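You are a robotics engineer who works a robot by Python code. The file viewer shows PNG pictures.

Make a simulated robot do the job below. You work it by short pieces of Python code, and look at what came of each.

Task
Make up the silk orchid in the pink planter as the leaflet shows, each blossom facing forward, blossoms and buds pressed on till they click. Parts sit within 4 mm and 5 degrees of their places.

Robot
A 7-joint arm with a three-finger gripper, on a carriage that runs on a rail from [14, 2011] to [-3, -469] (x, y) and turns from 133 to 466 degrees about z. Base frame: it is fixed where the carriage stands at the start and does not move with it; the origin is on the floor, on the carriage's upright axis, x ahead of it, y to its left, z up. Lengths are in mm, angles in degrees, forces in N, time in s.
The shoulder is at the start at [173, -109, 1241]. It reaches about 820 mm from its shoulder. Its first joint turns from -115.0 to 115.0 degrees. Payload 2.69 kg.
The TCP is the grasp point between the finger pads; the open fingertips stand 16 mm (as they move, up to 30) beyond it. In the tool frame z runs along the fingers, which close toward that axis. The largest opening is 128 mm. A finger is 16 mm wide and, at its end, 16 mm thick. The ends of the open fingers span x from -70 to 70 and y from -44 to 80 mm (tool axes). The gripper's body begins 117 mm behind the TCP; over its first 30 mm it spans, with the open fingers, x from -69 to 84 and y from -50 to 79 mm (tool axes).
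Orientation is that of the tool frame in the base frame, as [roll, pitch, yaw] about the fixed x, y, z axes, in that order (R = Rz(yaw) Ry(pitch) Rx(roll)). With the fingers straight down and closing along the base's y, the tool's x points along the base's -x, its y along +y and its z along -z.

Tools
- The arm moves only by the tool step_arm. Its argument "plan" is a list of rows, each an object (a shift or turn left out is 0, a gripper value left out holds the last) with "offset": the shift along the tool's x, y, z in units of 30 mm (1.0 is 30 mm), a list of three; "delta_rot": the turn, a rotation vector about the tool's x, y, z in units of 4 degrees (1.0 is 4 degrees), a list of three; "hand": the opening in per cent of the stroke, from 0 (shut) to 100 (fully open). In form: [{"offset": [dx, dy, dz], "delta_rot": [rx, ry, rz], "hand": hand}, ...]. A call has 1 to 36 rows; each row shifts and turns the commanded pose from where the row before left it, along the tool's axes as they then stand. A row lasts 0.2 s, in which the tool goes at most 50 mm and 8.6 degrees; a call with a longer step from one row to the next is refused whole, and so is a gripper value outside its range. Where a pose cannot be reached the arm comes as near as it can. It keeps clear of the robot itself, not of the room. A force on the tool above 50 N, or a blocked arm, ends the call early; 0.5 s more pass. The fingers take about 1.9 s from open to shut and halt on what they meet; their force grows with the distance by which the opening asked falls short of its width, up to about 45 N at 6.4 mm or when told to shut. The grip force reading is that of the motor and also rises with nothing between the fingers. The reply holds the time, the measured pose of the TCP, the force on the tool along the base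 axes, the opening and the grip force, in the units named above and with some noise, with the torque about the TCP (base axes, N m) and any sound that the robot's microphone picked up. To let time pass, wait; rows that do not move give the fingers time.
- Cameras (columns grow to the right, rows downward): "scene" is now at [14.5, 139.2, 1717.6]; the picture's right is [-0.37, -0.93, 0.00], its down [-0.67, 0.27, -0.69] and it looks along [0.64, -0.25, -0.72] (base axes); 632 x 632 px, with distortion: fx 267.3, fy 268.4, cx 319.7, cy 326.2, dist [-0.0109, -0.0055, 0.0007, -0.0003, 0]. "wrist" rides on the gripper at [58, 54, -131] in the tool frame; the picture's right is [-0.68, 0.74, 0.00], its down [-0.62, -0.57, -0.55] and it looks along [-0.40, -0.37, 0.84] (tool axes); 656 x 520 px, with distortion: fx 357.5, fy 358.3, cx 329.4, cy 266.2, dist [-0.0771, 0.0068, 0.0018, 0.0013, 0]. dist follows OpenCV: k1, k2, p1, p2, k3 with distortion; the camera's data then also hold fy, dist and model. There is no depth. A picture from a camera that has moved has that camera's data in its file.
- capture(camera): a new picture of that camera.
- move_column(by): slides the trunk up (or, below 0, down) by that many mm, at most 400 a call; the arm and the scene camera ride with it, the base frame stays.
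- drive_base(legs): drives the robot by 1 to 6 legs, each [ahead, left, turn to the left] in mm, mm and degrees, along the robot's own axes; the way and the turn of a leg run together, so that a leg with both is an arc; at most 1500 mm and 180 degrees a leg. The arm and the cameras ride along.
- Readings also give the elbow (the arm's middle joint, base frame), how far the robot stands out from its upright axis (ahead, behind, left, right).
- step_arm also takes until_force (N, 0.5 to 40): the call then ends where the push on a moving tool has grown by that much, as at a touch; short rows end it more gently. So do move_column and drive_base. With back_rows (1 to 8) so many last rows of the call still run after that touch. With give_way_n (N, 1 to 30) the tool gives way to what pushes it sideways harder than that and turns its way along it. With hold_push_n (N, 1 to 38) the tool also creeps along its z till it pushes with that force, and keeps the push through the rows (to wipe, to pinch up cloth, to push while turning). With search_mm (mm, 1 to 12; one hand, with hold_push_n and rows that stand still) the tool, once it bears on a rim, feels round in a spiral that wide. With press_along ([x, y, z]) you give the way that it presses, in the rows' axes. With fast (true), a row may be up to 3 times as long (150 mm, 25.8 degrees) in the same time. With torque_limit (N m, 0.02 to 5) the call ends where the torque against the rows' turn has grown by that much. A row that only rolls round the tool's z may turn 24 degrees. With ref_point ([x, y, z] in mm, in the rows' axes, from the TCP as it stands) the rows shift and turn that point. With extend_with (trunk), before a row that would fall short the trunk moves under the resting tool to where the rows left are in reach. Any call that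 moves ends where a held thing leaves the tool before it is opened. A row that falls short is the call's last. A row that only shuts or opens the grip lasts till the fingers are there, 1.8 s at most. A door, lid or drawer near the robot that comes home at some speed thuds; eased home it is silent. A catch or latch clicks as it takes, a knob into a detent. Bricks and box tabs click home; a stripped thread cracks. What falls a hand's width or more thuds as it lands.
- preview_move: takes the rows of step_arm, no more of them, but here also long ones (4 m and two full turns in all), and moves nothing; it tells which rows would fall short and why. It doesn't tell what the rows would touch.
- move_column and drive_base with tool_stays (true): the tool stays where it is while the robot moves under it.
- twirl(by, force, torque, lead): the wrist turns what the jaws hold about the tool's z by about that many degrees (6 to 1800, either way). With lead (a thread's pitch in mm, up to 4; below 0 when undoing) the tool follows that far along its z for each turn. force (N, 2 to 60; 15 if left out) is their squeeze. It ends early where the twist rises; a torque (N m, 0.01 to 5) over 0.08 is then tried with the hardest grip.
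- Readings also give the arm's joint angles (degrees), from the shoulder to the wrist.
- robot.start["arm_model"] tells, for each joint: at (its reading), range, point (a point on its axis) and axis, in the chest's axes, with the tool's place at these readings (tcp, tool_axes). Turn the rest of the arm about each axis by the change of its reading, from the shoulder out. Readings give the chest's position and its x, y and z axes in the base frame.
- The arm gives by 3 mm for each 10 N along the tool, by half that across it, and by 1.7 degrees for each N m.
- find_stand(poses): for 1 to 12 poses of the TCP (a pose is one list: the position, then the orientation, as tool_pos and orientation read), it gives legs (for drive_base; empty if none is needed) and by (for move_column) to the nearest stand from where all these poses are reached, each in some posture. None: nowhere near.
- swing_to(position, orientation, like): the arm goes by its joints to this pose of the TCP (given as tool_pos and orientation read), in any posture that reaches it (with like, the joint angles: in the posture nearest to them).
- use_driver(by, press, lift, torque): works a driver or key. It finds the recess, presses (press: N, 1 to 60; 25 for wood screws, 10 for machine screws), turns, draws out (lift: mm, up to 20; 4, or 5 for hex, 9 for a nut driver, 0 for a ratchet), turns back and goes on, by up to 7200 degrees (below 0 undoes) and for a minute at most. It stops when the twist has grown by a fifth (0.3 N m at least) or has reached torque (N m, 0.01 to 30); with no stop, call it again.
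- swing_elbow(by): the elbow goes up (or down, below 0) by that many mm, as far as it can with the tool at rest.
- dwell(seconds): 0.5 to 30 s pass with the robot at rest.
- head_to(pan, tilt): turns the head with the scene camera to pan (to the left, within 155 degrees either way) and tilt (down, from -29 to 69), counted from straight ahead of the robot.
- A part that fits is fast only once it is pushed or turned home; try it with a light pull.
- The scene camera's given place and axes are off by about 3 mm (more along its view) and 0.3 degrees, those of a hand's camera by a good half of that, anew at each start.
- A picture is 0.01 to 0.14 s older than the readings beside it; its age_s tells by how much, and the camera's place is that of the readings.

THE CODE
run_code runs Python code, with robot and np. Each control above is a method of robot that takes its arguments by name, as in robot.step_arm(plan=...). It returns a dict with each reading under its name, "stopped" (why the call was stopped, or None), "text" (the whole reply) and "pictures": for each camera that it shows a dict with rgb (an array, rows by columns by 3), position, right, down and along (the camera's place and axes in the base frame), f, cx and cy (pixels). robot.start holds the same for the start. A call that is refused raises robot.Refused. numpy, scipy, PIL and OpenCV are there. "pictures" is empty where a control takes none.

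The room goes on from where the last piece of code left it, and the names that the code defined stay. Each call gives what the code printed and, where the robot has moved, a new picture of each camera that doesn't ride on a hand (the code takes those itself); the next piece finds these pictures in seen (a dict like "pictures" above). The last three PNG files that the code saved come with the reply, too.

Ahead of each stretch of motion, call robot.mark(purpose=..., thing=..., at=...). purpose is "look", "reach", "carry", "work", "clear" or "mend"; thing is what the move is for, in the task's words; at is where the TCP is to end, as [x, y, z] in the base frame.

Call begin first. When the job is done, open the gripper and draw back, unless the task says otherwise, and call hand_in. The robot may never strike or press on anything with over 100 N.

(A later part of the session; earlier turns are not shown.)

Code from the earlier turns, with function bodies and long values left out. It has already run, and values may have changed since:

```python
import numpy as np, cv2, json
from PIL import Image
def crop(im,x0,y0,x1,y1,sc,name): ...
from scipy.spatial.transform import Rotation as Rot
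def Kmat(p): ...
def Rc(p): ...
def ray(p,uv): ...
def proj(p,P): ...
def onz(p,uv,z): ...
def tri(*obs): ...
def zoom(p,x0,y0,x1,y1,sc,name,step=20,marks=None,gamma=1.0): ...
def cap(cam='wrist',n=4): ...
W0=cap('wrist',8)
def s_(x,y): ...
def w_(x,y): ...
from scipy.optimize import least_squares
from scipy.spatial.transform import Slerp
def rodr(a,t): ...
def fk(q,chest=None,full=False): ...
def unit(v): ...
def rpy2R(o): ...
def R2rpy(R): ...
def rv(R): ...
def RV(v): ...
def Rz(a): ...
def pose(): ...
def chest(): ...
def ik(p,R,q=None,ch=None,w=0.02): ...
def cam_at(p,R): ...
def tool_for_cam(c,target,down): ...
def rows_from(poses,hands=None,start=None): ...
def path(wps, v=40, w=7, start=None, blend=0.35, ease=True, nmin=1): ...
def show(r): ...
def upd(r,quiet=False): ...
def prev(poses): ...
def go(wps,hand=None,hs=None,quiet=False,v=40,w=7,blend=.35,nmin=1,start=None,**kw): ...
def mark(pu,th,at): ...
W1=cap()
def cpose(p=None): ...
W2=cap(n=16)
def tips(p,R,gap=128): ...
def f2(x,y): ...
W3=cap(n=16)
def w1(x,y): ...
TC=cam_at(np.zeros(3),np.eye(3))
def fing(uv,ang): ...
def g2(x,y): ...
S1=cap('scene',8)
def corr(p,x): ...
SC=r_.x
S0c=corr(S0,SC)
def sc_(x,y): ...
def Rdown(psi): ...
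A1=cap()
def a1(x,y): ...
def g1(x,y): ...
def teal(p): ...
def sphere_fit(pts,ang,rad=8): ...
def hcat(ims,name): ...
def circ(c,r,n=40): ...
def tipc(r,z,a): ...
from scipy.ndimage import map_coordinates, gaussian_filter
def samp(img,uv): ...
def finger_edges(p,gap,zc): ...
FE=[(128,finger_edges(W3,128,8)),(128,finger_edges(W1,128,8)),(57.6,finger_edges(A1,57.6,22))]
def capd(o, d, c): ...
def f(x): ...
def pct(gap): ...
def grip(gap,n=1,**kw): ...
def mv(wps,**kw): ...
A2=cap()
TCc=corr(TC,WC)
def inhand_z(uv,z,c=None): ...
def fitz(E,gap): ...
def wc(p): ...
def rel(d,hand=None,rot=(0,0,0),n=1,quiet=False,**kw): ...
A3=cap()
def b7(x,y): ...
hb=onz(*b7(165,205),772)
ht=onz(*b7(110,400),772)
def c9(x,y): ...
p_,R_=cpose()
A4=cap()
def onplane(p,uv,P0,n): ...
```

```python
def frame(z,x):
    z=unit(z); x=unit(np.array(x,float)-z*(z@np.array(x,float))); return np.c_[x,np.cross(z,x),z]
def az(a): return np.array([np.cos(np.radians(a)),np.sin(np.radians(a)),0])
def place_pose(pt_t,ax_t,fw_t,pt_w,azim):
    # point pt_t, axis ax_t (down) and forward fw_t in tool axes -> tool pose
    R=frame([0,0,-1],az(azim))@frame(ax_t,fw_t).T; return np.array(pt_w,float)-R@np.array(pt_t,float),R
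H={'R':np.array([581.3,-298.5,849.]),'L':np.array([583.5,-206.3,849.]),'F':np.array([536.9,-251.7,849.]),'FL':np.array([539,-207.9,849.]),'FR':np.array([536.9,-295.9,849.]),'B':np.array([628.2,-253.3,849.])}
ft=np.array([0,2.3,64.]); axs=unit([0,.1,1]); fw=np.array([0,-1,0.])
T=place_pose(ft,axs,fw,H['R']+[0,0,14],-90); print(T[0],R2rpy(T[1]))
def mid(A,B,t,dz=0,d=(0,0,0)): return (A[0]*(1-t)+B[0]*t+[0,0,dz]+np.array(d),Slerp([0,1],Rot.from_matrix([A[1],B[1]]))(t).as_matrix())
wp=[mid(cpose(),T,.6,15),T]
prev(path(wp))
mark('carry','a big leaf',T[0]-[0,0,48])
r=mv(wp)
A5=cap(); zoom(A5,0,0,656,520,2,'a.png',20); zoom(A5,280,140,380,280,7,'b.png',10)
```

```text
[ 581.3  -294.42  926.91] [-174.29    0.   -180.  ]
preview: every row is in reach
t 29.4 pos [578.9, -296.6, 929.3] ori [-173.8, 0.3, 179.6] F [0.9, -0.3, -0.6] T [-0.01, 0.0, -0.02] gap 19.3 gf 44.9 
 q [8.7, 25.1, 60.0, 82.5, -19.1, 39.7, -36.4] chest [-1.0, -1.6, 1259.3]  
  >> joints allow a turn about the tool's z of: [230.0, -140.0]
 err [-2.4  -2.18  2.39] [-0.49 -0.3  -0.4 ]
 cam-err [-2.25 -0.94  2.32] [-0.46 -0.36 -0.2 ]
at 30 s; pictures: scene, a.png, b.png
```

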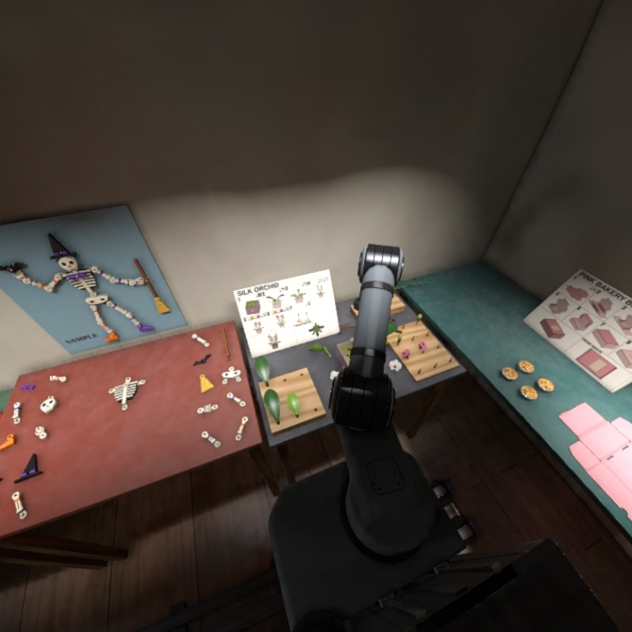

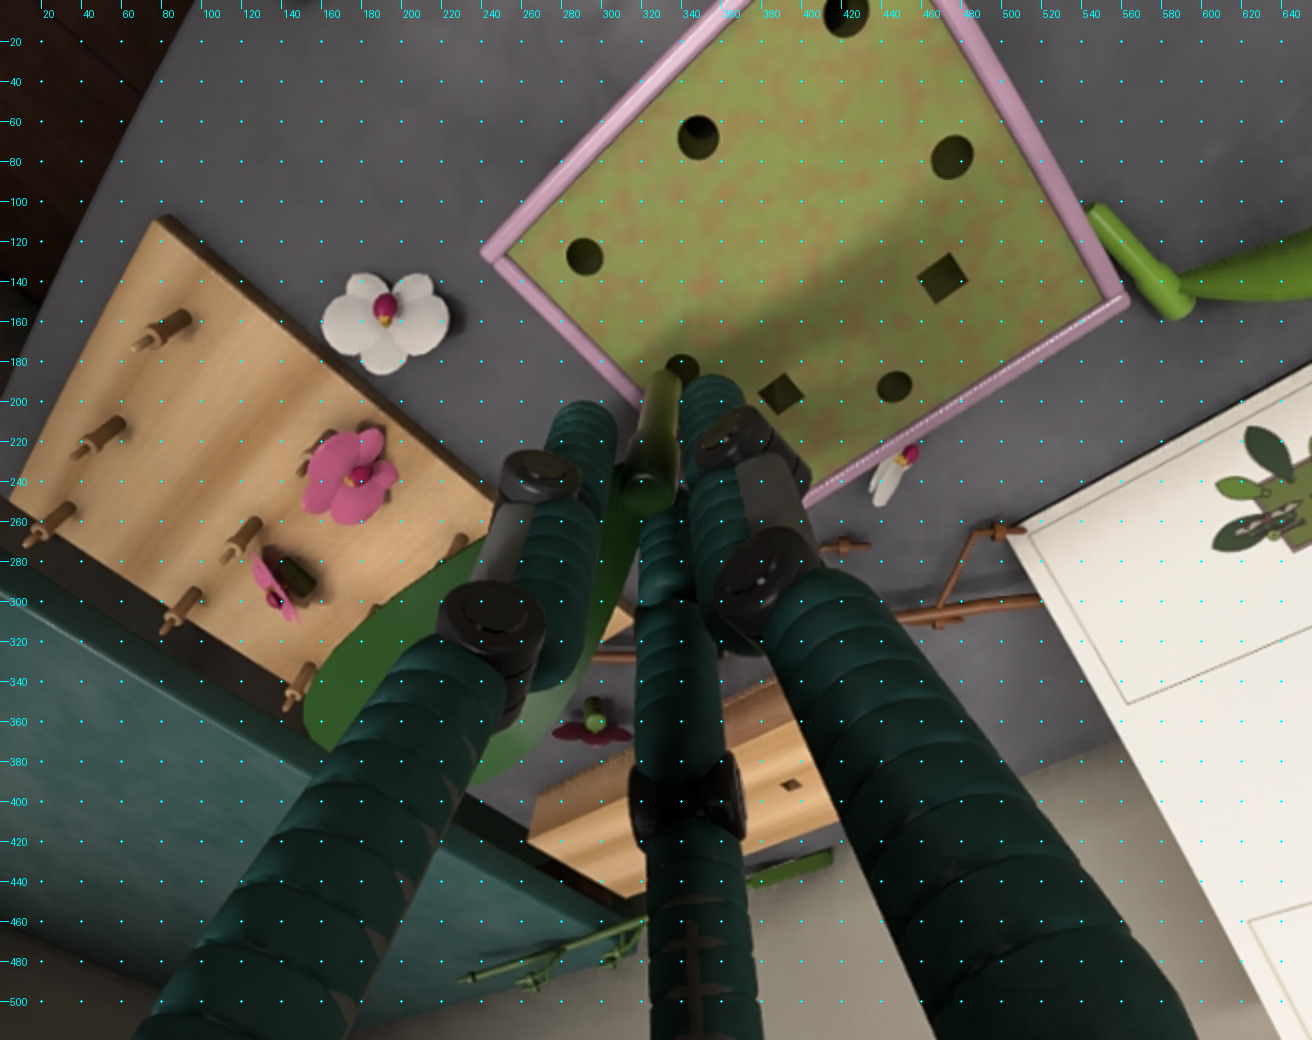

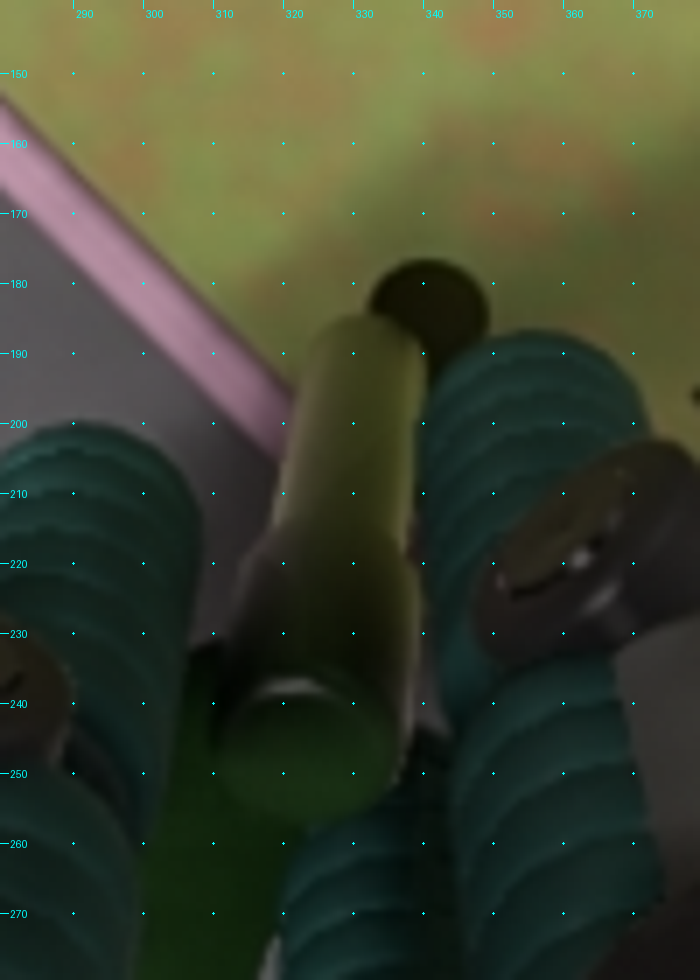

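```python
def blob(p,uv,rad=16,frac=.55):
    g=p['rgb'].astype(float)[...,1]; x,y=int(round(uv[0])),int(round(uv[1])); x0,y0=max(0,x-rad),max(0,y-rad)
    a=g[y0:y+rad+1,x0:x+rad+1]; lo=np.percentile(a,8);hi=np.percentile(a,75)
    m=(a<lo+frac*(hi-lo)).astype(np.uint8); n,l=cv2.connectedComponents(m); k=l[y-y0,x-x0]; yy,xx=np.nonzero(l==k)
    return np.array([xx.mean()+x0,yy.mean()+y0]),len(xx)
hA5={k:blob(A5,np.array(v)/2)[0] for k,v in {'F':(698,137),'FR':(585,256),'L':(952,157),'Lsq':(942,278),'Rsq':(781,394),'B':(894,386)}.items()}; hA5['R']=np.array([340.3,184.5])
hW1={k:blob(W1,np.array(v)/2)[0] for k,v in {'F':(1035,55),'FR':(909,108),'L':(1175,148),'Lsq':(1130,234)}.items()}
hW0={k:blob(W0,np.array(w_(*v)[1]),8)[0] for k,v in {'F':(989,353),'FL':(1092,284),'L':(1134,370)}.items()}
for nm,cf in(('raw',lambda p:p),('cor',wc)):
    print(nm)
    for k in hA5:
        obs=[(cf(A5),hA5[k])]+[(cf(p),h[k]) for p,h in((W1,hW1),(W0,hW0)) if k in h]
        print(' ',k,onz(cf(A5),hA5[k],849),tri(*obs) if len(obs)>1 else '')
    c=cf(TC); p_,R_=cpose(A5)
    t=onplane(c,(323,246.8),[0,0,0],[1,0,0]); f_=onplane(c,(331.6,192.5),[0,0,0],[1,0,0]); print('  foot',p_+R_@f_,'top',p_+R_@t)
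```

```text
raw
  F [ 536.95 -251.21  849.  ] (array([ 537.28, -251.51,  848.51]), array([0.38, 0.45, 0.42]))
  FR [ 538.51 -295.69  849.  ] (array([ 538.75, -296.14,  847.7 ]), array([0.12, 0.12]))
  L [ 584.03 -205.08  849.  ] (array([ 584.59, -205.16,  847.42]), array([0.26, 0.55, 0.49]))
  Lsq [ 610.05 -223.58  849.  ] (array([ 610.95, -223.54,  846.27]), array([0.28, 0.28]))
  Rsq [ 609.37 -280.38  849.  ] 
  B [ 629.94 -252.17  849.  ] 
  R [ 582.78 -298.38  849.  ] 
  foot [ 578.36 -300.14  864.67] top [ 578.01 -299.65  921.32]
cor
  F [ 537.53 -251.18  849.  ] (array([ 536.8 , -250.34,  851.17]), array([0.81, 0.95, 1.55]))
  FR [ 539.26 -296.05  849.  ] (array([ 538.8 , -295.58,  850.27]), array([0.35, 0.35]))
  L [ 584.98 -204.34  849.  ] (array([ 583.84, -203.86,  850.21]), array([0.97, 0.99, 1.5 ]))
  Lsq [ 611.28 -222.95  849.  ] (array([ 610.25, -223.01,  849.64]), array([0.68, 0.68]))
  Rsq [ 610.65 -280.26  849.  ] 
  B [ 631.34 -251.73  849.  ] 
  R [ 583.9  -298.52  849.  ] 
  foot [ 578.34 -298.97  868.65] top [ 577.99 -298.56  925.17]
at 30 s; pictures: none, as the robot has not moved
```

```python
def P2(p,x,y): return (p,(x/2-.5,y/2-.5))
def corner(p,uv,w=4):
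    g=cv2.cvtColor(p['rgb'],cv2.COLOR_RGB2GRAY); c=np.array([[uv]],np.float32)
    c=cv2.cornerSubPix(g,c,(w,w),(-1,-1),(3,30,.01))[0,0]; return c if np.linalg.norm(c-uv)<2 else np.array(uv)
OB={}
for k in hA5: OB[k]=[(A5,hA5[k])]+[(p,h[k]) for p,h in((W1,hW1),(W0,hW0)) if k in h]
OB['ha']=[(A1,(256.2,83)),(A2,(224.2,111)),(A4,(265.3,86.3))]
OB['lbBR']=[P2(A1,395,152),P2(A2,273,204),P2(A4,417,158)]
OB['lbFL']=[P2(A1,1251,191),P2(A4,1242,201)]
OB['lbBL']=[P2(A1,772,534),P2(A2,774,652)]
OB['bh1']=[w_(842,951),w1(750,693),f2(1273,797),P2(A5,791,785)]
OB['bc1']=[w_(978,937),w1(868,714),f2(1075,743)]
OB['bc4']=[w_(916,840),w1(835,608),f2(1208,884)]
OB['bc2']=[w_(620,1132),w1(525,799),P2(A5,626,898)]
OB['bc3']=[w_(540,1058),w1(458,716),P2(A5,528,841)]
OB['pin3']=[w1(1015,497),f2(910,998),P2(A5,1026,531)]
OB['lflBL']=[P2(A1,534,661),P2(A2,511,804)]
OB['lflin']=[P2(A1,178,409),P2(A2,43,526),P2(A4,197,403),(W3,g2(858,1040)) ][:3]
OB['p7']=[f2(636,738),(W3,g2(1118,760))]
OB['pTR']=[f2(897,743),w1(1079,639),P2(A5,1128,704)]
OB['pBR']=[f2(909,988),w1(1016,502),P2(A5,1029,535)]
OB['l5tip']=[P2(A1,175,254),P2(A4,203,250)]
OB={k:v for k,v in OB.items() if len(v)>1}
pics=[]
for v in OB.values():
    for p,_ in v:
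        if not any(p is q for q in pics): pics.append(p)
idx=lambda p:[i for i,q in enumerate(pics) if q is p][0]
keys=list(OB); X0=np.array([tri(*OB[k])[0] for k in keys]); n=len(pics)
FE2=FE+[(25.9,finger_edges(A2,25.9,22))]
FR_=[[(a,cv2.undistortPointsIter(np.array([[uv]],float),Kmat(TC),np.array(TC['dist'],float),None,None,(3,50,1e-9))[0,0]) for a,uv in E] for g,E in FE2]
def f(x):
    w=x[:6]; D=x[10:10+6*n].reshape(n,6); X=x[10+6*n:].reshape(-1,3); res=[]
    cs=[corr(p,w+D[i]) for i,p in enumerate(pics)]
    for k,P in zip(keys,X):
        for p,uv in OB[k]: res+=list((proj(cs[idx(p)],P)-np.array(uv))/.5)
    c=corr(TC,w); M=Rc(c); o=c['position']
    for (gap,_),E in zip(FE2,FR_):
        zc=8 if gap>100 else(x[6] if gap>40 else x[9])
        for a,nn in E: res.append((capd(o,unit(M.T@np.r_[nn,1]),tipc(gap/2+8+x[8],zc,a))-x[7])/.6)
    return np.r_[res,w[:3]/.17,w[3:]/np.array([1.2,1.2,2]),x[8]/.5,(D[:,:3]/.08).ravel(),(D[:,3:]/.7).ravel()]
r_=least_squares(f,np.r_[np.zeros(6),22,8,0,22,np.zeros(6*n),X0.ravel()],loss='soft_l1',max_nfev=25)
print(r_.x[:10]); print(r_.x[10:10+6*n].reshape(n,6))
for k,P in zip(keys,r_.x[10+6*n:].reshape(-1,3)): print(k,P)
m=2*sum(len(v) for v in OB.values()); print(np.std(r_.fun[:m])*.5)
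```

```text
[ 0.   -0.05  0.16  0.4   1.38  0.06 22.16  7.92 -0.03 22.32]
[[-0.03  0.09  0.02 -0.84 -0.24  0.79]
 [-0.   -0.04 -0.01  0.15 -0.1  -1.28]
 [ 0.02 -0.02 -0.01  0.14  0.16  0.06]
 [ 0.06  0.02 -0.03 -0.33  0.56  0.78]
 [-0.02 -0.   -0.04  0.53 -0.29 -0.22]
 [-0.02 -0.01  0.12 -0.12 -0.18 -0.35]
 [ 0.01 -0.02 -0.01  0.26  0.03  0.45]
 [ 0.01 -0.    0.   -0.01  0.1   0.03]]
F [ 537.07 -252.41  852.01]
FR [ 538.75 -296.39  851.7 ]
L [ 583.3  -206.86  852.  ]
Lsq [ 609.11 -225.03  851.73]
ha [597.88 -13.26 796.37]
lbBR [622.26 -43.55 799.43]
lbFL [390.6  184.14 760.1 ]
lbBL [653.82 193.47 729.75]
bh1 [ 839.94 -444.24  803.59]
bc1 [ 890.33 -375.93  803.43]
bc4 [ 791.41 -374.89  802.83]
bc2 [ 888.61 -634.44  802.99]
bc3 [ 789.88 -633.67  802.63]
pin3 [ 774.14 -254.76  774.15]
lflBL [784.33 158.39 763.71]
lflin [786.16 -55.21 770.26]
p7 [ 821.07 -155.27  852.68]
pTR [ 819.59 -255.41  850.77]
pBR [ 776.79 -254.99  775.69]
l5tip [691.69 -73.3  822.59]
1.0783475315692157
at 30 s; pictures: none, as the robot has not moved
```

```python
for k in('lbFL','lbBL','l5tip','lflBL'): OB.pop(k,None)
keys=list(OB); X0=np.array([tri(*OB[k])[0] for k in keys])
r_=least_squares(f,np.r_[np.zeros(6),22,8,0,22,np.zeros(6*n),X0.ravel()],loss='soft_l1',max_nfev=40)
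print(r_.x[:10]); DD=r_.x[10:10+6*n].reshape(n,6); print(DD)
for k,P in zip(keys,r_.x[10+6*n:].reshape(-1,3)): print(k,P)
m=2*sum(len(v) for v in OB.values()); print(np.std(r_.fun[:m])*.5)
WC=r_.x[:6]; TCc=corr(TC,WC); p_,R_=cpose(A5)
t=onplane(TCc,(323,246.8),[0,0,0],[1,0,0]); f_=onplane(TCc,(331.6,192.5),[0,0,0],[1,0,0]); print(t,f_,'foot',p_+R_@f_,'top',p_+R_@t)
for z in(849,851): print(z,onz(wc(A5),hA5['R'],z))
```

```text
[-0.01 -0.06  0.16  0.35  1.42  0.07 22.16  7.92 -0.04 22.33]
[[-0.03  0.09  0.02 -0.83 -0.26  0.77]
 [-0.   -0.04 -0.01  0.15 -0.11 -1.29]
 [ 0.02 -0.02 -0.01  0.12  0.16  0.08]
 [ 0.03 -0.01  0.01 -0.11  0.56  0.58]
 [-0.01  0.03 -0.04  0.03 -0.1  -0.09]
 [-0.02 -0.02  0.03  0.08 -0.39 -0.41]
 [ 0.01 -0.02 -0.01  0.26  0.05  0.46]
 [ 0.01 -0.    0.   -0.01  0.11  0.04]]
F [ 537.05 -252.36  852.08]
FR [ 538.73 -296.33  851.74]
L [ 583.25 -206.82  852.11]
Lsq [ 609.07 -224.99  851.81]
ha [595.75 -12.83 805.07]
lbBR [620.37 -42.52 804.66]
bh1 [ 839.97 -444.16  803.54]
bc1 [ 890.34 -375.84  803.4 ]
bc4 [ 791.41 -374.81  802.83]
bc2 [ 888.64 -634.36  802.87]
bc3 [ 789.9  -633.6   802.51]
pin3 [ 774.08 -254.67  774.23]
lflin [783.24 -54.57 773.23]
p7 [ 821.08 -155.23  852.67]
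pTR [ 819.55 -255.34  850.8 ]
pBR [ 776.72 -254.9   775.76]
0.2053370706816423
[ 0.   -2.74  5.99] [ 0.    2.7  61.31] foot [ 578.34 -299.05  869.31] top [ 577.99 -298.49  924.9 ]
849 [ 584.17 -299.04  849.  ]
851 [ 583.56 -298.34  851.  ]
at 30 s; pictures: none, as the robot has not moved
```

```python
from scipy.interpolate import CubicSpline
from scipy.spatial import cKDTree
def refine_edges(p,pts,rng=3):
    # pts: polyline in px; returns edge points snapped along the normals
    img=gaussian_filter(p['rgb'].astype(float),(.6,.6,0)); pts=np.array(pts,float)
    d=np.r_[0,np.cumsum(np.linalg.norm(np.diff(pts,axis=0),axis=1))]; cs=CubicSpline(d,pts) if len(pts)>2 else (lambda t,nu=0:(pts[0]+(pts[1]-pts[0])*t/d[-1]) if nu==0 else pts[1]-pts[0]); out=[]
    for t in np.arange(0,d[-1]+.01,3):
        u=cs(t);tn=unit(cs(t,1));nn=np.array([-tn[1],tn[0]]);s_=np.arange(-rng,rng+.01,.25)
        g=np.linalg.norm(np.gradient(samp(img,u+s_[:,None]*nn),axis=0),axis=1);i=g.argmax()
        if 1<i<len(s_)-2: w=g[i-2:i+3]**4; out.append(u+nn*(s_[i-2:i+3]@w/w.sum()))
    return np.array(out)
z5=lambda L:[(420+x/5-.5,y/5-.5) for x,y in L]
eR=refine_edges(A1,z5([(790,430),(640,505),(480,605),(330,730),(200,890),(142,990)]))
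eL=refine_edges(A1,z5([(828,505),(795,640),(730,810),(640,965),(520,1075),(400,1115),(260,1123)]))
SK=np.array([0,.15,.35,.55,.75,.9,1]); ss=np.linspace(0,1,200)
def blade(m):
    x=3.5+m[0]*ss; z=-11+m[1]*ss+m[2]*ss**2+m[3]*ss**3; w=CubicSpline(SK,np.r_[m[4:10],0])(ss)
    return np.c_[x,w,z],np.c_[x,-w,z]     # leaf frame: origin at the stalk's top, x along the blade, z up
def cdist(C,E):
    d,i=cKDTree(C).query(E); i=np.clip(i,0,len(C)-2); t=C[i+1]-C[i]; t/=np.linalg.norm(t,axis=1)[:,None]+1e-9
    return np.where(d<6,(E-C[i])[:,0]*t[:,1]-(E-C[i])[:,1]*t[:,0],d)
A1c=corr(A1,WC+DD[idx(A1)]); A2c=corr(A2,WC+DD[idx(A2)])
top3=onz(A1c,c9(522,370)[1],828.5); print(top3,onz(A1c,c9(335,305)[1],803.5))
def f(x):
    Lf,Rt=blade(x[:10]); M=Rz(x[10])@RV([0,x[11],0]); W=lambda P:P@M.T+top3
    return np.r_[cdist(proj(A1c,W(Lf)),eL),cdist(proj(A1c,W(Rt)),eR),2*(proj(A1c,W(Lf[-1]))-a1(889,431)[1]),2*(proj(A2c,W(Lf[-1]))-P2(A2,994,617)[1]),x[11]-1.5]
r_=least_squares(f,[118,80,-50,0,5.8,12,20,23,20,11,-1.2,1.5],loss='soft_l1'); BIG=r_.x[:10]; print(r_.x,np.std(r_.fun))
e1=refine_edges(A5,[(236,269),(210,285),(180,307),(160,331),(151.5,353),(155,366),(164,375)])
e2=refine_edges(A5,[(238,391),(255,382),(272,367),(287,348),(297,324),(308,298),(316,275)])
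def fit_held(model,eL,eR,t,ax,fw,cam=None):
    cam=cam or TCc; F=frame(-ax,fw)
    def f(x):
        Lf,Rt=blade(model); M=F@Rz(x[0])@RV([x[1],x[2],0]); W=lambda P:P@M.T+t
        return np.r_[cdist(proj(cam,W(Lf)),eL) if len(eL) else [],cdist(proj(cam,W(Rt)),eR) if len(eR) else [],x[1]/.7,x[2]/.7]
    r=least_squares(f,[0,0,0],loss='soft_l1'); M=F@Rz(r.x[0])@RV([r.x[1],r.x[2],0]); print('yaw,roll,pitch',r.x,'res',np.std(r.fun)); return M
axs=unit(f_-t); M=fit_held(BIG,e2,e1,t,axs,fw)
Lf,Rt=blade(BIG); zoom(A5,130,200,360,410,5,'a.png',10,marks=np.r_[proj(TCc,Lf[::8]@M.T+t),proj(TCc,Rt[::8]@M.T+t)])
d=R_@M[:,0]; print('blade azimuth now',np.degrees(np.arctan2(d[1],d[0])))
```

```text
[438.55 128.25 828.5 ] [436.65 128.18 803.5 ]
[116.49  87.21 -18.54 -41.78   5.21  15.1   23.7   26.87  22.32  12.49  -0.03   1.75] 0.8629460610659707
yaw,roll,pitch [-0.07 -0.54 -0.93] res 0.85622048097852
blade azimuth now -90.34750042971599
at 30 s; pictures: a.png
```

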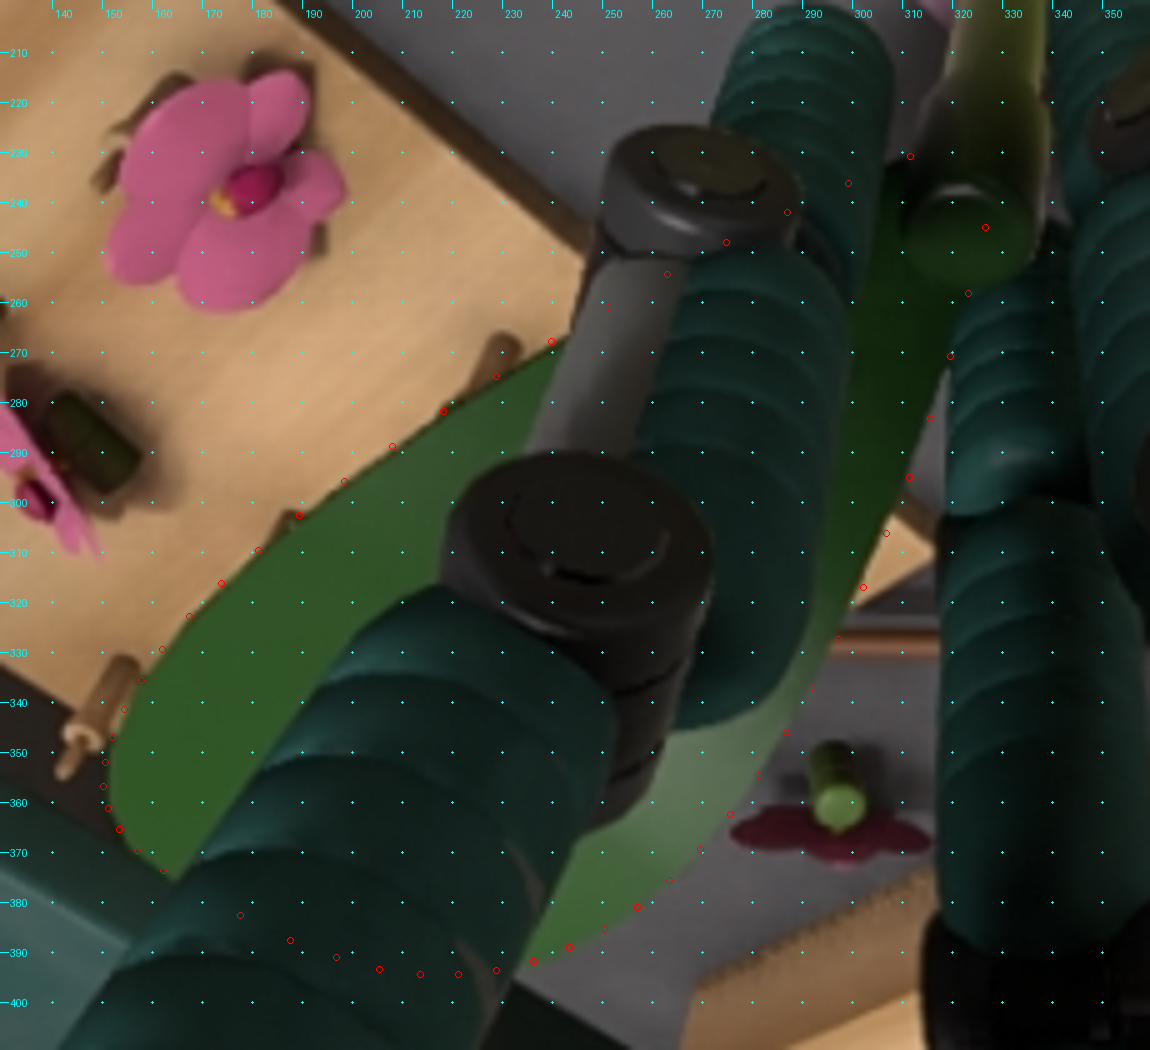

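```python
BL0={'w1':(503,-395,783),'w2':(547,-138,783),'w3':(425,-312,783),'w4':(690,-290,783),'y1':(635,-417,783),'y2':(722,-365,783),'m1':(542,-465,800),'m2':(565,-572,795),'m3':(745,-525,783),'m4':(745,-453,780)}
def tile(ps,P,r=38,size=260,marks=None,gamma=1):
    out=[]
    for p in ps:
        c=proj(p,P); d=(np.array(P)-p['position'])@p['along']; h=r*p['f']/d
        if not(0<c[0]<p['rgb'].shape[1] and 0<c[1]<p['rgb'].shape[0]): out.append(Image.new('RGB',(size,size))); continue
        h=int(h); x0=int(c[0])-h;y0=int(c[1])-h
        im=zoom(p,x0,y0,x0+2*h,y0+2*h,size/(2*h),None,10,marks=None if marks is None else proj(p,marks),gamma=gamma); out.append(im)
    return out
def grid(rows,name):
    W=max(sum(i.width for i in r) for r in rows);Hh=sum(max(i.height for i in r) for r in rows);o=Image.new('RGB',(W,Hh));y=0
    for r in rows:
        x=0
        for i in r:o.paste(i,(x,y));x+=i.width
        y+=max(i.height for i in r)
    o.save(name)
W0c=corr(W0,WC+DD[idx(W0)]);W1c=corr(W1,WC+DD[idx(W1)]);A5c=corr(A5,WC+DD[idx(A5)]);W2c=corr(W2,WC+DD[idx(W2)]);S1c=corr(S1,SC)
grid([tile([W0c,W1c,A5c,S0c],BL0[k],size=300) for k in('w1','y1','m1','m2')],'a.png')
grid([tile([W0c,W1c,A5c,S0c],BL0[k],size=300) for k in('y2','m3','m4','w4')],'b.png')
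grid([tile([W0c,W1c,S1c,S0c],BL0[k],size=300) for k in('w2','w3')],'c.png')
```

```text
at 30 s; pictures: a.png, b.png, c.png
```

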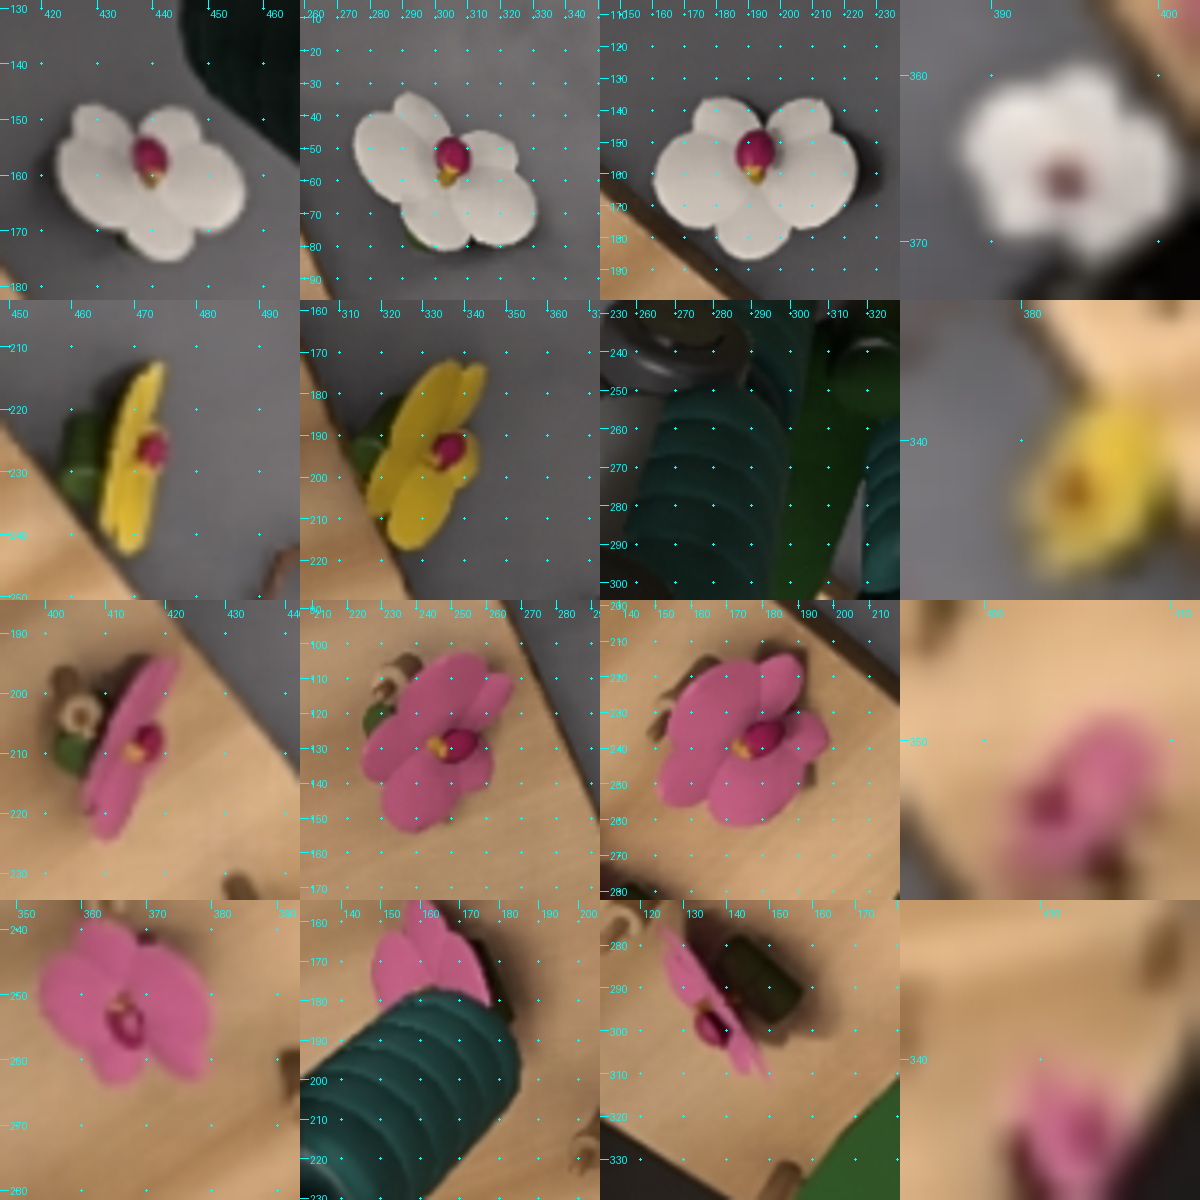

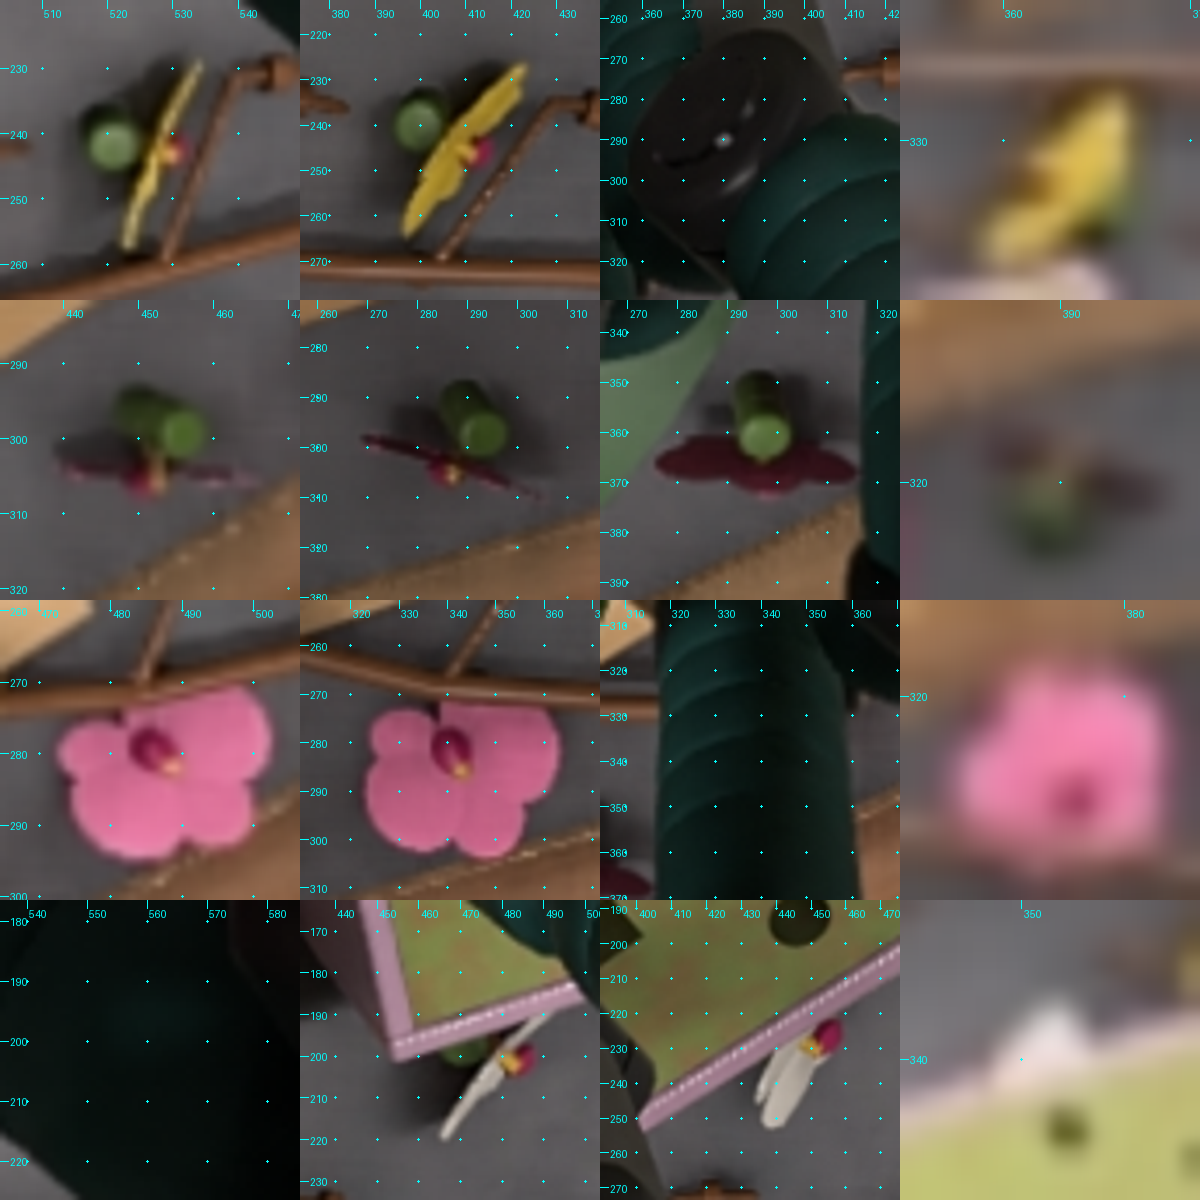

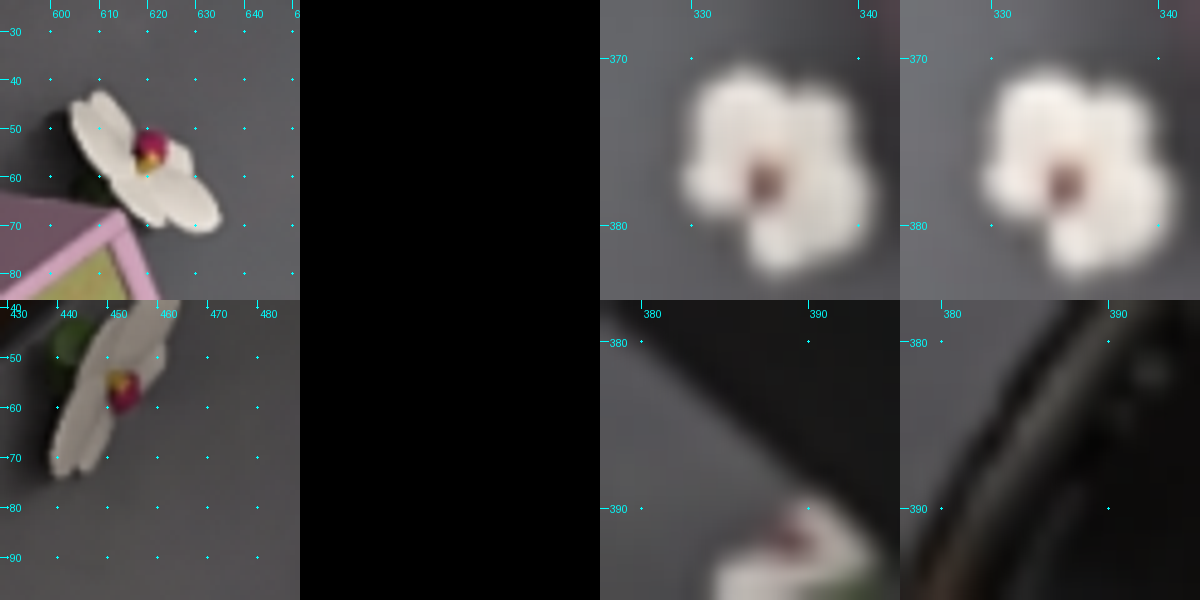

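```python
import time
from scipy.ndimage import binary_dilation, binary_erosion
# blossom frame: X right (seen from the front), Y up (socket axis), Z face normal
SH=dict(lx=12.6,ly=1.5,lz=0,la=12.9,lb=12.9,lrot=0,lsw=0, ty=12,tz=-1,ta=9.5,tb=12, sx=8.5,sy=-10.5,sz=-1,sa=7.5,sb=11.5,srot=35, py=-5.5,pz=3.5,pa=4.6,pb=5.8,pc=4, cy=0,cz=3,cr=2.6,cc=3.5, kz=-10,k0=-12,k1=10,kr=5.5)
def prims(S):
    E=[]
    for sg in(1,-1):
        E.append((1,[sg*S['lx'],S['ly'],S['lz']],RV([0,sg*S['lsw'],0])@Rz(sg*S['lrot']),[S['la'],S['lb'],.9]))
        E.append((1,[sg*S['sx'],S['sy'],S['sz']],Rz(sg*S['srot']),[S['sa'],S['sb'],.9]))
    E.append((1,[0,S['ty'],S['tz']],np.eye(3),[S['ta'],S['tb'],.9]))
    E.append((2,[0,S['py'],S['pz']],np.eye(3),[S['pa'],S['pb'],S['pc']]))
    E.append((3,[0,S['cy'],S['cz']],np.eye(3),[S['cr'],S['cr'],S['cc']]))
    return E
def hit_ell(o,D,c,R,r):
    M=(R/np.array(r)).T; oo=M@(o-np.array(c)); dd=D@M.T; a=(dd*dd).sum(1); b=dd@oo; disc=b*b-a*(oo@oo-1)
    return np.where(disc>0,(-b-np.sqrt(np.maximum(disc,0)))/a,np.inf)
def hit_cyl(o,D,A,B,r):
    A=np.array(A,float);ax=np.array(B,float)-A;L=np.linalg.norm(ax);ax/=L;oo=o-A;da=D@ax;oa=oo@ax
    op=oo-oa*ax;a=np.maximum(1-da*da,1e-9);b=D@op;disc=b*b-a*(op@op-r*r);sq=np.sqrt(np.maximum(disc,0))
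    t0=(-b-sq)/a;t1=(-b+sq)/a;da=np.where(abs(da)<1e-9,1e-9,da);s0=-oa/da;s1=(L-oa)/da
    lo=np.maximum(t0,np.minimum(s0,s1));hi=np.minimum(t1,np.maximum(s0,s1))
    return np.where((disc>0)&(lo<hi)&(lo>0),lo,np.inf)
def hit_cap(o,D,A,B,r): return np.minimum(hit_cyl(o,D,A,B,r),np.minimum(hit_ell(o,D,A,np.eye(3),[r]*3),hit_ell(o,D,B,np.eye(3),[r]*3)))
def tipz(gap): return float(np.interp(gap,[0,12,26,45,58,75,100,128],[20.3,21.5,22.3,22.5,22.2,20.7,16,8]))
def finger_depth(p,D,gap):
    pt,Rt=p['tool']; o=Rt.T@(p['position']-pt); Dt=D@Rt; t=np.full(len(D),np.inf); zc=tipz(gap); r=gap/2+8
    for a in(90,210,330):
        e=az(a); n=az(a+90); Z=np.array([0,0,1.])
        for A,B,rr,fn in((e*r+Z*zc,e*r+Z*(zc-32),8.4,hit_cap),(e*(r+1)+Z*(zc-40),e*(r+1)+Z*(zc-70),10,hit_cap),(e*(r+7)+Z*(zc-75),e*44+Z*(-125),12,hit_cap),
                         (e*(r+9)+Z*(zc-30)-n*10,e*(r+9)+Z*(zc-30)+n*10,9,hit_cyl),(e*(r+9)+Z*(zc-72)-n*12,e*(r+9)+Z*(zc-72)+n*12,10,hit_cyl),(e*(r+9)+Z*(zc-30),e*(r+9)+Z*(zc-72),7,hit_cyl)):
            t=np.minimum(t,fn(o,Dt,A,B,rr))
    return t
class View:
    def __init__(s,p,P,r=40,ss=3,ign=None):
        s.p=p;c=proj(p,P);d=(np.array(P)-p['position'])@p['along'];h=int(r*p['f']/d*1.05)+3;Hh,Ww=p['rgb'].shape[:2]
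        s.x0,s.y0,s.x1,s.y1=max(0,int(c[0])-h),max(0,int(c[1])-h),min(Ww,int(c[0])+h),min(Hh,int(c[1])+h)
        if h>60: ss=2
        s.ss=ss;s.img=p['rgb'][s.y0:s.y1,s.x0:s.x1].astype(np.float32);s.h,s.w=s.img.shape[:2]
        u,v=np.meshgrid(s.x0-.5+(np.arange(s.w*ss)+.5)/ss,s.y0-.5+(np.arange(s.h*ss)+.5)/ss)
        n=cv2.undistortPointsIter(np.stack([u,v],-1).reshape(-1,1,2),Kmat(p),np.array(p['dist'],float),None,None,(3,20,1e-7))[:,0]
        D=np.c_[n,np.ones(len(n))]@Rc(p);s.D=D/np.linalg.norm(D,axis=1)[:,None];s.o=np.array(p['position'])
        s.fd=finger_depth(p,s.D,p['gap']) if 'tool' in p else np.full(len(s.D),np.inf); s.ign=ign
    def labels(s,P,R,S):
        o=R.T@(s.o-P);D=s.D@R;E=prims(S)
        T=np.array([hit_ell(o,D,c,M,r) for _,c,M,r in E]+[hit_cyl(o,D,[0,S['k0'],S['kz']],[0,S['k1'],S['kz']],S['kr'])])
        s.t=T.min(0); return np.where(np.isfinite(s.t),np.array([e[0] for e in E]+[4])[T.argmin(0)],0).reshape(s.h*s.ss,s.w*s.ss)
    def soft(s,lab,sig):
        m=np.stack([(lab==k) for k in range(1,5)],-1).astype(np.float32)
        m=cv2.resize(m,(s.w,s.h),interpolation=cv2.INTER_AREA);m=cv2.GaussianBlur(m,(0,0),sig); return np.concatenate([1-m.sum(-1,keepdims=True),m],-1)
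    def colours(s,P,R,S,sig):
        m=s.soft(s.labels(P,R,S),sig); dist=np.linalg.norm(P-s.o)
        occ=(s.fd<np.where(np.isfinite(s.t),s.t,dist+5)).reshape(s.h*s.ss,s.w*s.ss).astype(np.float32)
        occ=cv2.dilate(cv2.resize(occ,(s.w,s.h),interpolation=cv2.INTER_AREA),np.ones((3,3)))>0
        if s.ign is not None:
            for poly in s.ign:
                mm=np.zeros((s.h,s.w),np.uint8); cv2.fillPoly(mm,[np.round(np.array(poly)-[s.x0,s.y0]).astype(np.int32)],1); occ|=mm>0
        s.im=cv2.GaussianBlur(s.img,(0,0),np.sqrt(sig**2-.55**2)) if sig>.6 else s.img
        s.C=[]
        for k in range(5):
            w=(m[...,k].clip(0,1)**(12 if k==0 else 6)*~occ).astype(np.float32)+1e-12; g=(s.img*w[...,None]).sum((0,1))/w.sum(); sg=3 if k<2 else 6
            s.C.append((cv2.GaussianBlur(s.img*w[...,None],(0,0),sg)+1e-3*g)/(cv2.GaussianBlur(w,(0,0),sg)+1e-3)[...,None])
        s.C=np.stack(s.C,2); s.sel=binary_dilation(m[...,0]<.9,iterations=3)&~occ; s.sig=sig
    def res(s,P,R,S):
        m=s.soft(s.labels(P,R,S),s.sig)[s.sel]; return ((m[...,None]*s.C[s.sel]).sum(1)-s.im[s.sel]).ravel()
    def draw(s,P,R,S,size=300):
        lab=s.labels(P,R,S); sc=size/max(s.w,s.h); sz=(int(s.w*sc),int(s.h*sc)); im=cv2.resize(s.img,sz,interpolation=cv2.INTER_CUBIC).clip(0,255).astype(np.uint8)
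        l=cv2.resize(lab.astype(np.uint8),sz,interpolation=cv2.INTER_NEAREST); e=(l!=np.roll(l,1,0))|(l!=np.roll(l,1,1)); im[e]=(0,255,255); return Image.fromarray(im)
def fit_bl(items,S,free=(),sigs=(2,2,1.5,1.2,1,.8,.7,.7),prior=None):
    # items: list of dict(views,P,R)
    S=dict(S); n=len(items)
    for sig in sigs:
        Hs=np.zeros((6*n+len(free),)*2); gs=np.zeros(len(Hs)); tot=0;cnt=0
        for i,it in enumerate(items):
            for v in it['views']:
                P,R=it['P'],it['R']; v.colours(P,R,S,sig); r0=v.res(P,R,S); J=[]
                if len(r0)==0: continue
                for k in range(3): d=np.eye(3)[k]*.4; J.append((v.res(P+d,R,S)-v.res(P-d,R,S))/.8)
                for k in range(3): d=np.eye(3)[k]*1.5; J.append((v.res(P,R@RV(d),S)-v.res(P,R@RV(-d),S))/3)
                for k in free:
                    h=3 if k in('lrot','lsw','srot') else .4; J.append((v.res(P,R,{**S,k:S[k]+h})-v.res(P,R,{**S,k:S[k]-h}))/(2*h))
                J=np.array(J).T; w=1/(1+(r0/25)**2)/100; ii=np.r_[6*i+np.arange(6),6*n+np.arange(len(free))].astype(int)
                Hs[np.ix_(ii,ii)]+=J.T@(J*w[:,None]); gs[ii]+=J.T@(w*r0); tot+=(r0**2).sum();cnt+=len(r0)
        if prior: prior(items,S,Hs,gs)
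        dx=-np.linalg.solve(Hs+np.diag(np.r_[np.tile([1,1,1,.1,.1,.1],n),np.full(len(free),2.)])*2,gs)*1.3
        for i,it in enumerate(items): it['P']=it['P']+dx[6*i:6*i+3].clip(-3,3); it['R']=it['R']@RV(dx[6*i+3:6*i+6].clip(-8,8))
        for j,k in enumerate(free): S[k]+=dx[6*n+j]
    return S,np.sqrt(tot/max(cnt,1))
def prep(pc,raw,gap): pc['tool']=cpose(raw); pc['gap']=gap; return pc
prep(W0c,W0,128);prep(W1c,W1,128);prep(A5c,A5,19.3)
def lean_pose(azim,elev=45):
    Z=az(azim)*np.cos(np.radians(elev))+np.array([0,0,np.sin(np.radians(elev))]); Y=unit(np.array([0,0,1.])-Z*Z[2]); return np.c_[np.cross(Y,Z),Y,Z]
col={'w1':[(W0c,(439.7,160.3)),(W1c,(303.5,58.5)),(A5c,(192.3,160.5))],'y1':[(W0c,(470.5,227.5)),(W1c,(332.5,194.5))],'m1':[(W0c,(415,209.8)),(W1c,(245,129)),(A5c,(174.8,240.3))],
'm2':[(W0c,(366.3,252)),(A5c,(135,295.5))],'y2':[(W0c,(529.5,243)),(W1c,(410.3,245.5))],'m3':[(W0c,(452,305.5)),(W1c,(287,305.3))],'m4':[(W0c,(488.5,282)),(W1c,(343,285.5))],'w4':[(W1c,(481,201.7)),(A5c,(450.3,230.5))],
'w2':[(W0c,(620,56.5)),(S0c,(334.6,376.3))],'w3':[(W0c,(452.5,55)),(S1c,(389.3,391.8))]}
for k,v in col.items(): print(k,*tri(*v))
```

```text
w1 [ 506.75 -398.64  784.44] [0.63 0.21 0.42]
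y1 [ 634.31 -421.49  778.96] [0.38 0.38]
m1 [ 539.31 -468.71  796.89] [0.46 0.77 0.47]
m2 [ 548.83 -570.01  793.89] [0.1 0.1]
y2 [ 718.57 -361.92  788.77] [0.1 0.1]
m3 [ 752.22 -529.8   780.27] [0.31 0.31]
m4 [ 746.95 -452.09  783.7 ] [0.14 0.14]
w4 [ 696.94 -278.21  784.44] [0.3 0.3]
w2 [ 548.53 -139.    781.99] [0.41 0.41]
w3 [ 405.4  -309.28  780.03] [0.18 0.18]
at 30 s; pictures: none, as the robot has not moved
```

```python
t0=time.time()
lip={'w1':[(W0c,(439.3,156.5)),(W1c,(304.7,52)),(A5c,(192.3,153))],'y1':[(W0c,(472.8,226.7)),(W1c,(336.3,193))],'m1':[(W0c,(417,208.3)),(W1c,(251,128.7)),(A5c,(180,237.7))],
'm2':[(W0c,(367,255.3)),(A5c,(137,299.5))],'y2':[(W0c,(530.3,243)),(W1c,(411.8,245.5))],'m3':[(W0c,(450,305.5)),(W1c,(285.3,304.8))],'m4':[(W0c,(485.8,279.5)),(W1c,(340.7,281))],'w4':[(W1c,(483.3,201)),(A5c,(454.3,227))],
'w2':[(W0c,(620.7,54)),(S0c,(334.3,377.6))],'w3':[(W0c,(453.3,57.3)),(S1c,(388.6,391.8))]}
IT={}
for k in col:
    c=tri(*col[k])[0]; l=tri(*lip[k])[0]; a=np.degrees(np.arctan2(*(l-c)[1::-1]))
    vs=[View(p,c,38,ss=2) for p,_ in col[k]]; best=None
    for da in range(-45,46,15):
        for el in(30,45,60):
            R=lean_pose(a+da,el); P=c-3*R[:,2]; e=0
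            for v in vs: v.colours(P,R,SH,.8); r=v.res(P,R,SH); e+=np.mean(r**2) if len(r) else 0
            if best is None or e<best[0]: best=(e,a+da,el,P,R)
    print(k,round(a),best[:3]); IT[k]=dict(views=[View(p,c,40) for p,_ in col[k]],P=best[3],R=best[4])
    fit_bl([IT[k]],SH,sigs=(1.5,1.2,1,.8))
print(time.time()-t0)
def showfit(keys,name,size=260): grid([[v.draw(IT[k]['P'],IT[k]['R'],SH,size) for v in IT[k]['views']] for k in keys],name)
showfit(['w1','y1','m1','m2','w2'],'a.png'); showfit(['y2','m3','m4','w4','w3'],'b.png')
```

```text
w1 144 (np.float32(1040.0217), np.float64(143.73240425885336), 60)
y1 102 (np.float32(510.1516), np.float64(146.6374331131738), 45)
m1 60 (np.float32(418.72052), np.float64(104.98620731055743), 60)
m2 -29 (np.float32(332.2597), np.float64(15.909044730952495), 60)
y2 61 (np.float32(596.26953), np.float64(105.77112198847865), 60)
m3 -61 (np.float32(135.36906), np.float64(-75.55429049056127), 60)
m4 -163 (np.float32(402.0122), np.float64(-162.61515896549164), 30)
w4 55 (np.float32(621.76404), np.float64(100.25055530890914), 60)
w2 131 (np.float32(1098.9889), np.float64(100.58638263596055), 60)
w3 3 (np.float32(501.95392), np.float64(17.981886166695187), 45)
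37.037682056427
at 30 s; pictures: a.png, b.png
```

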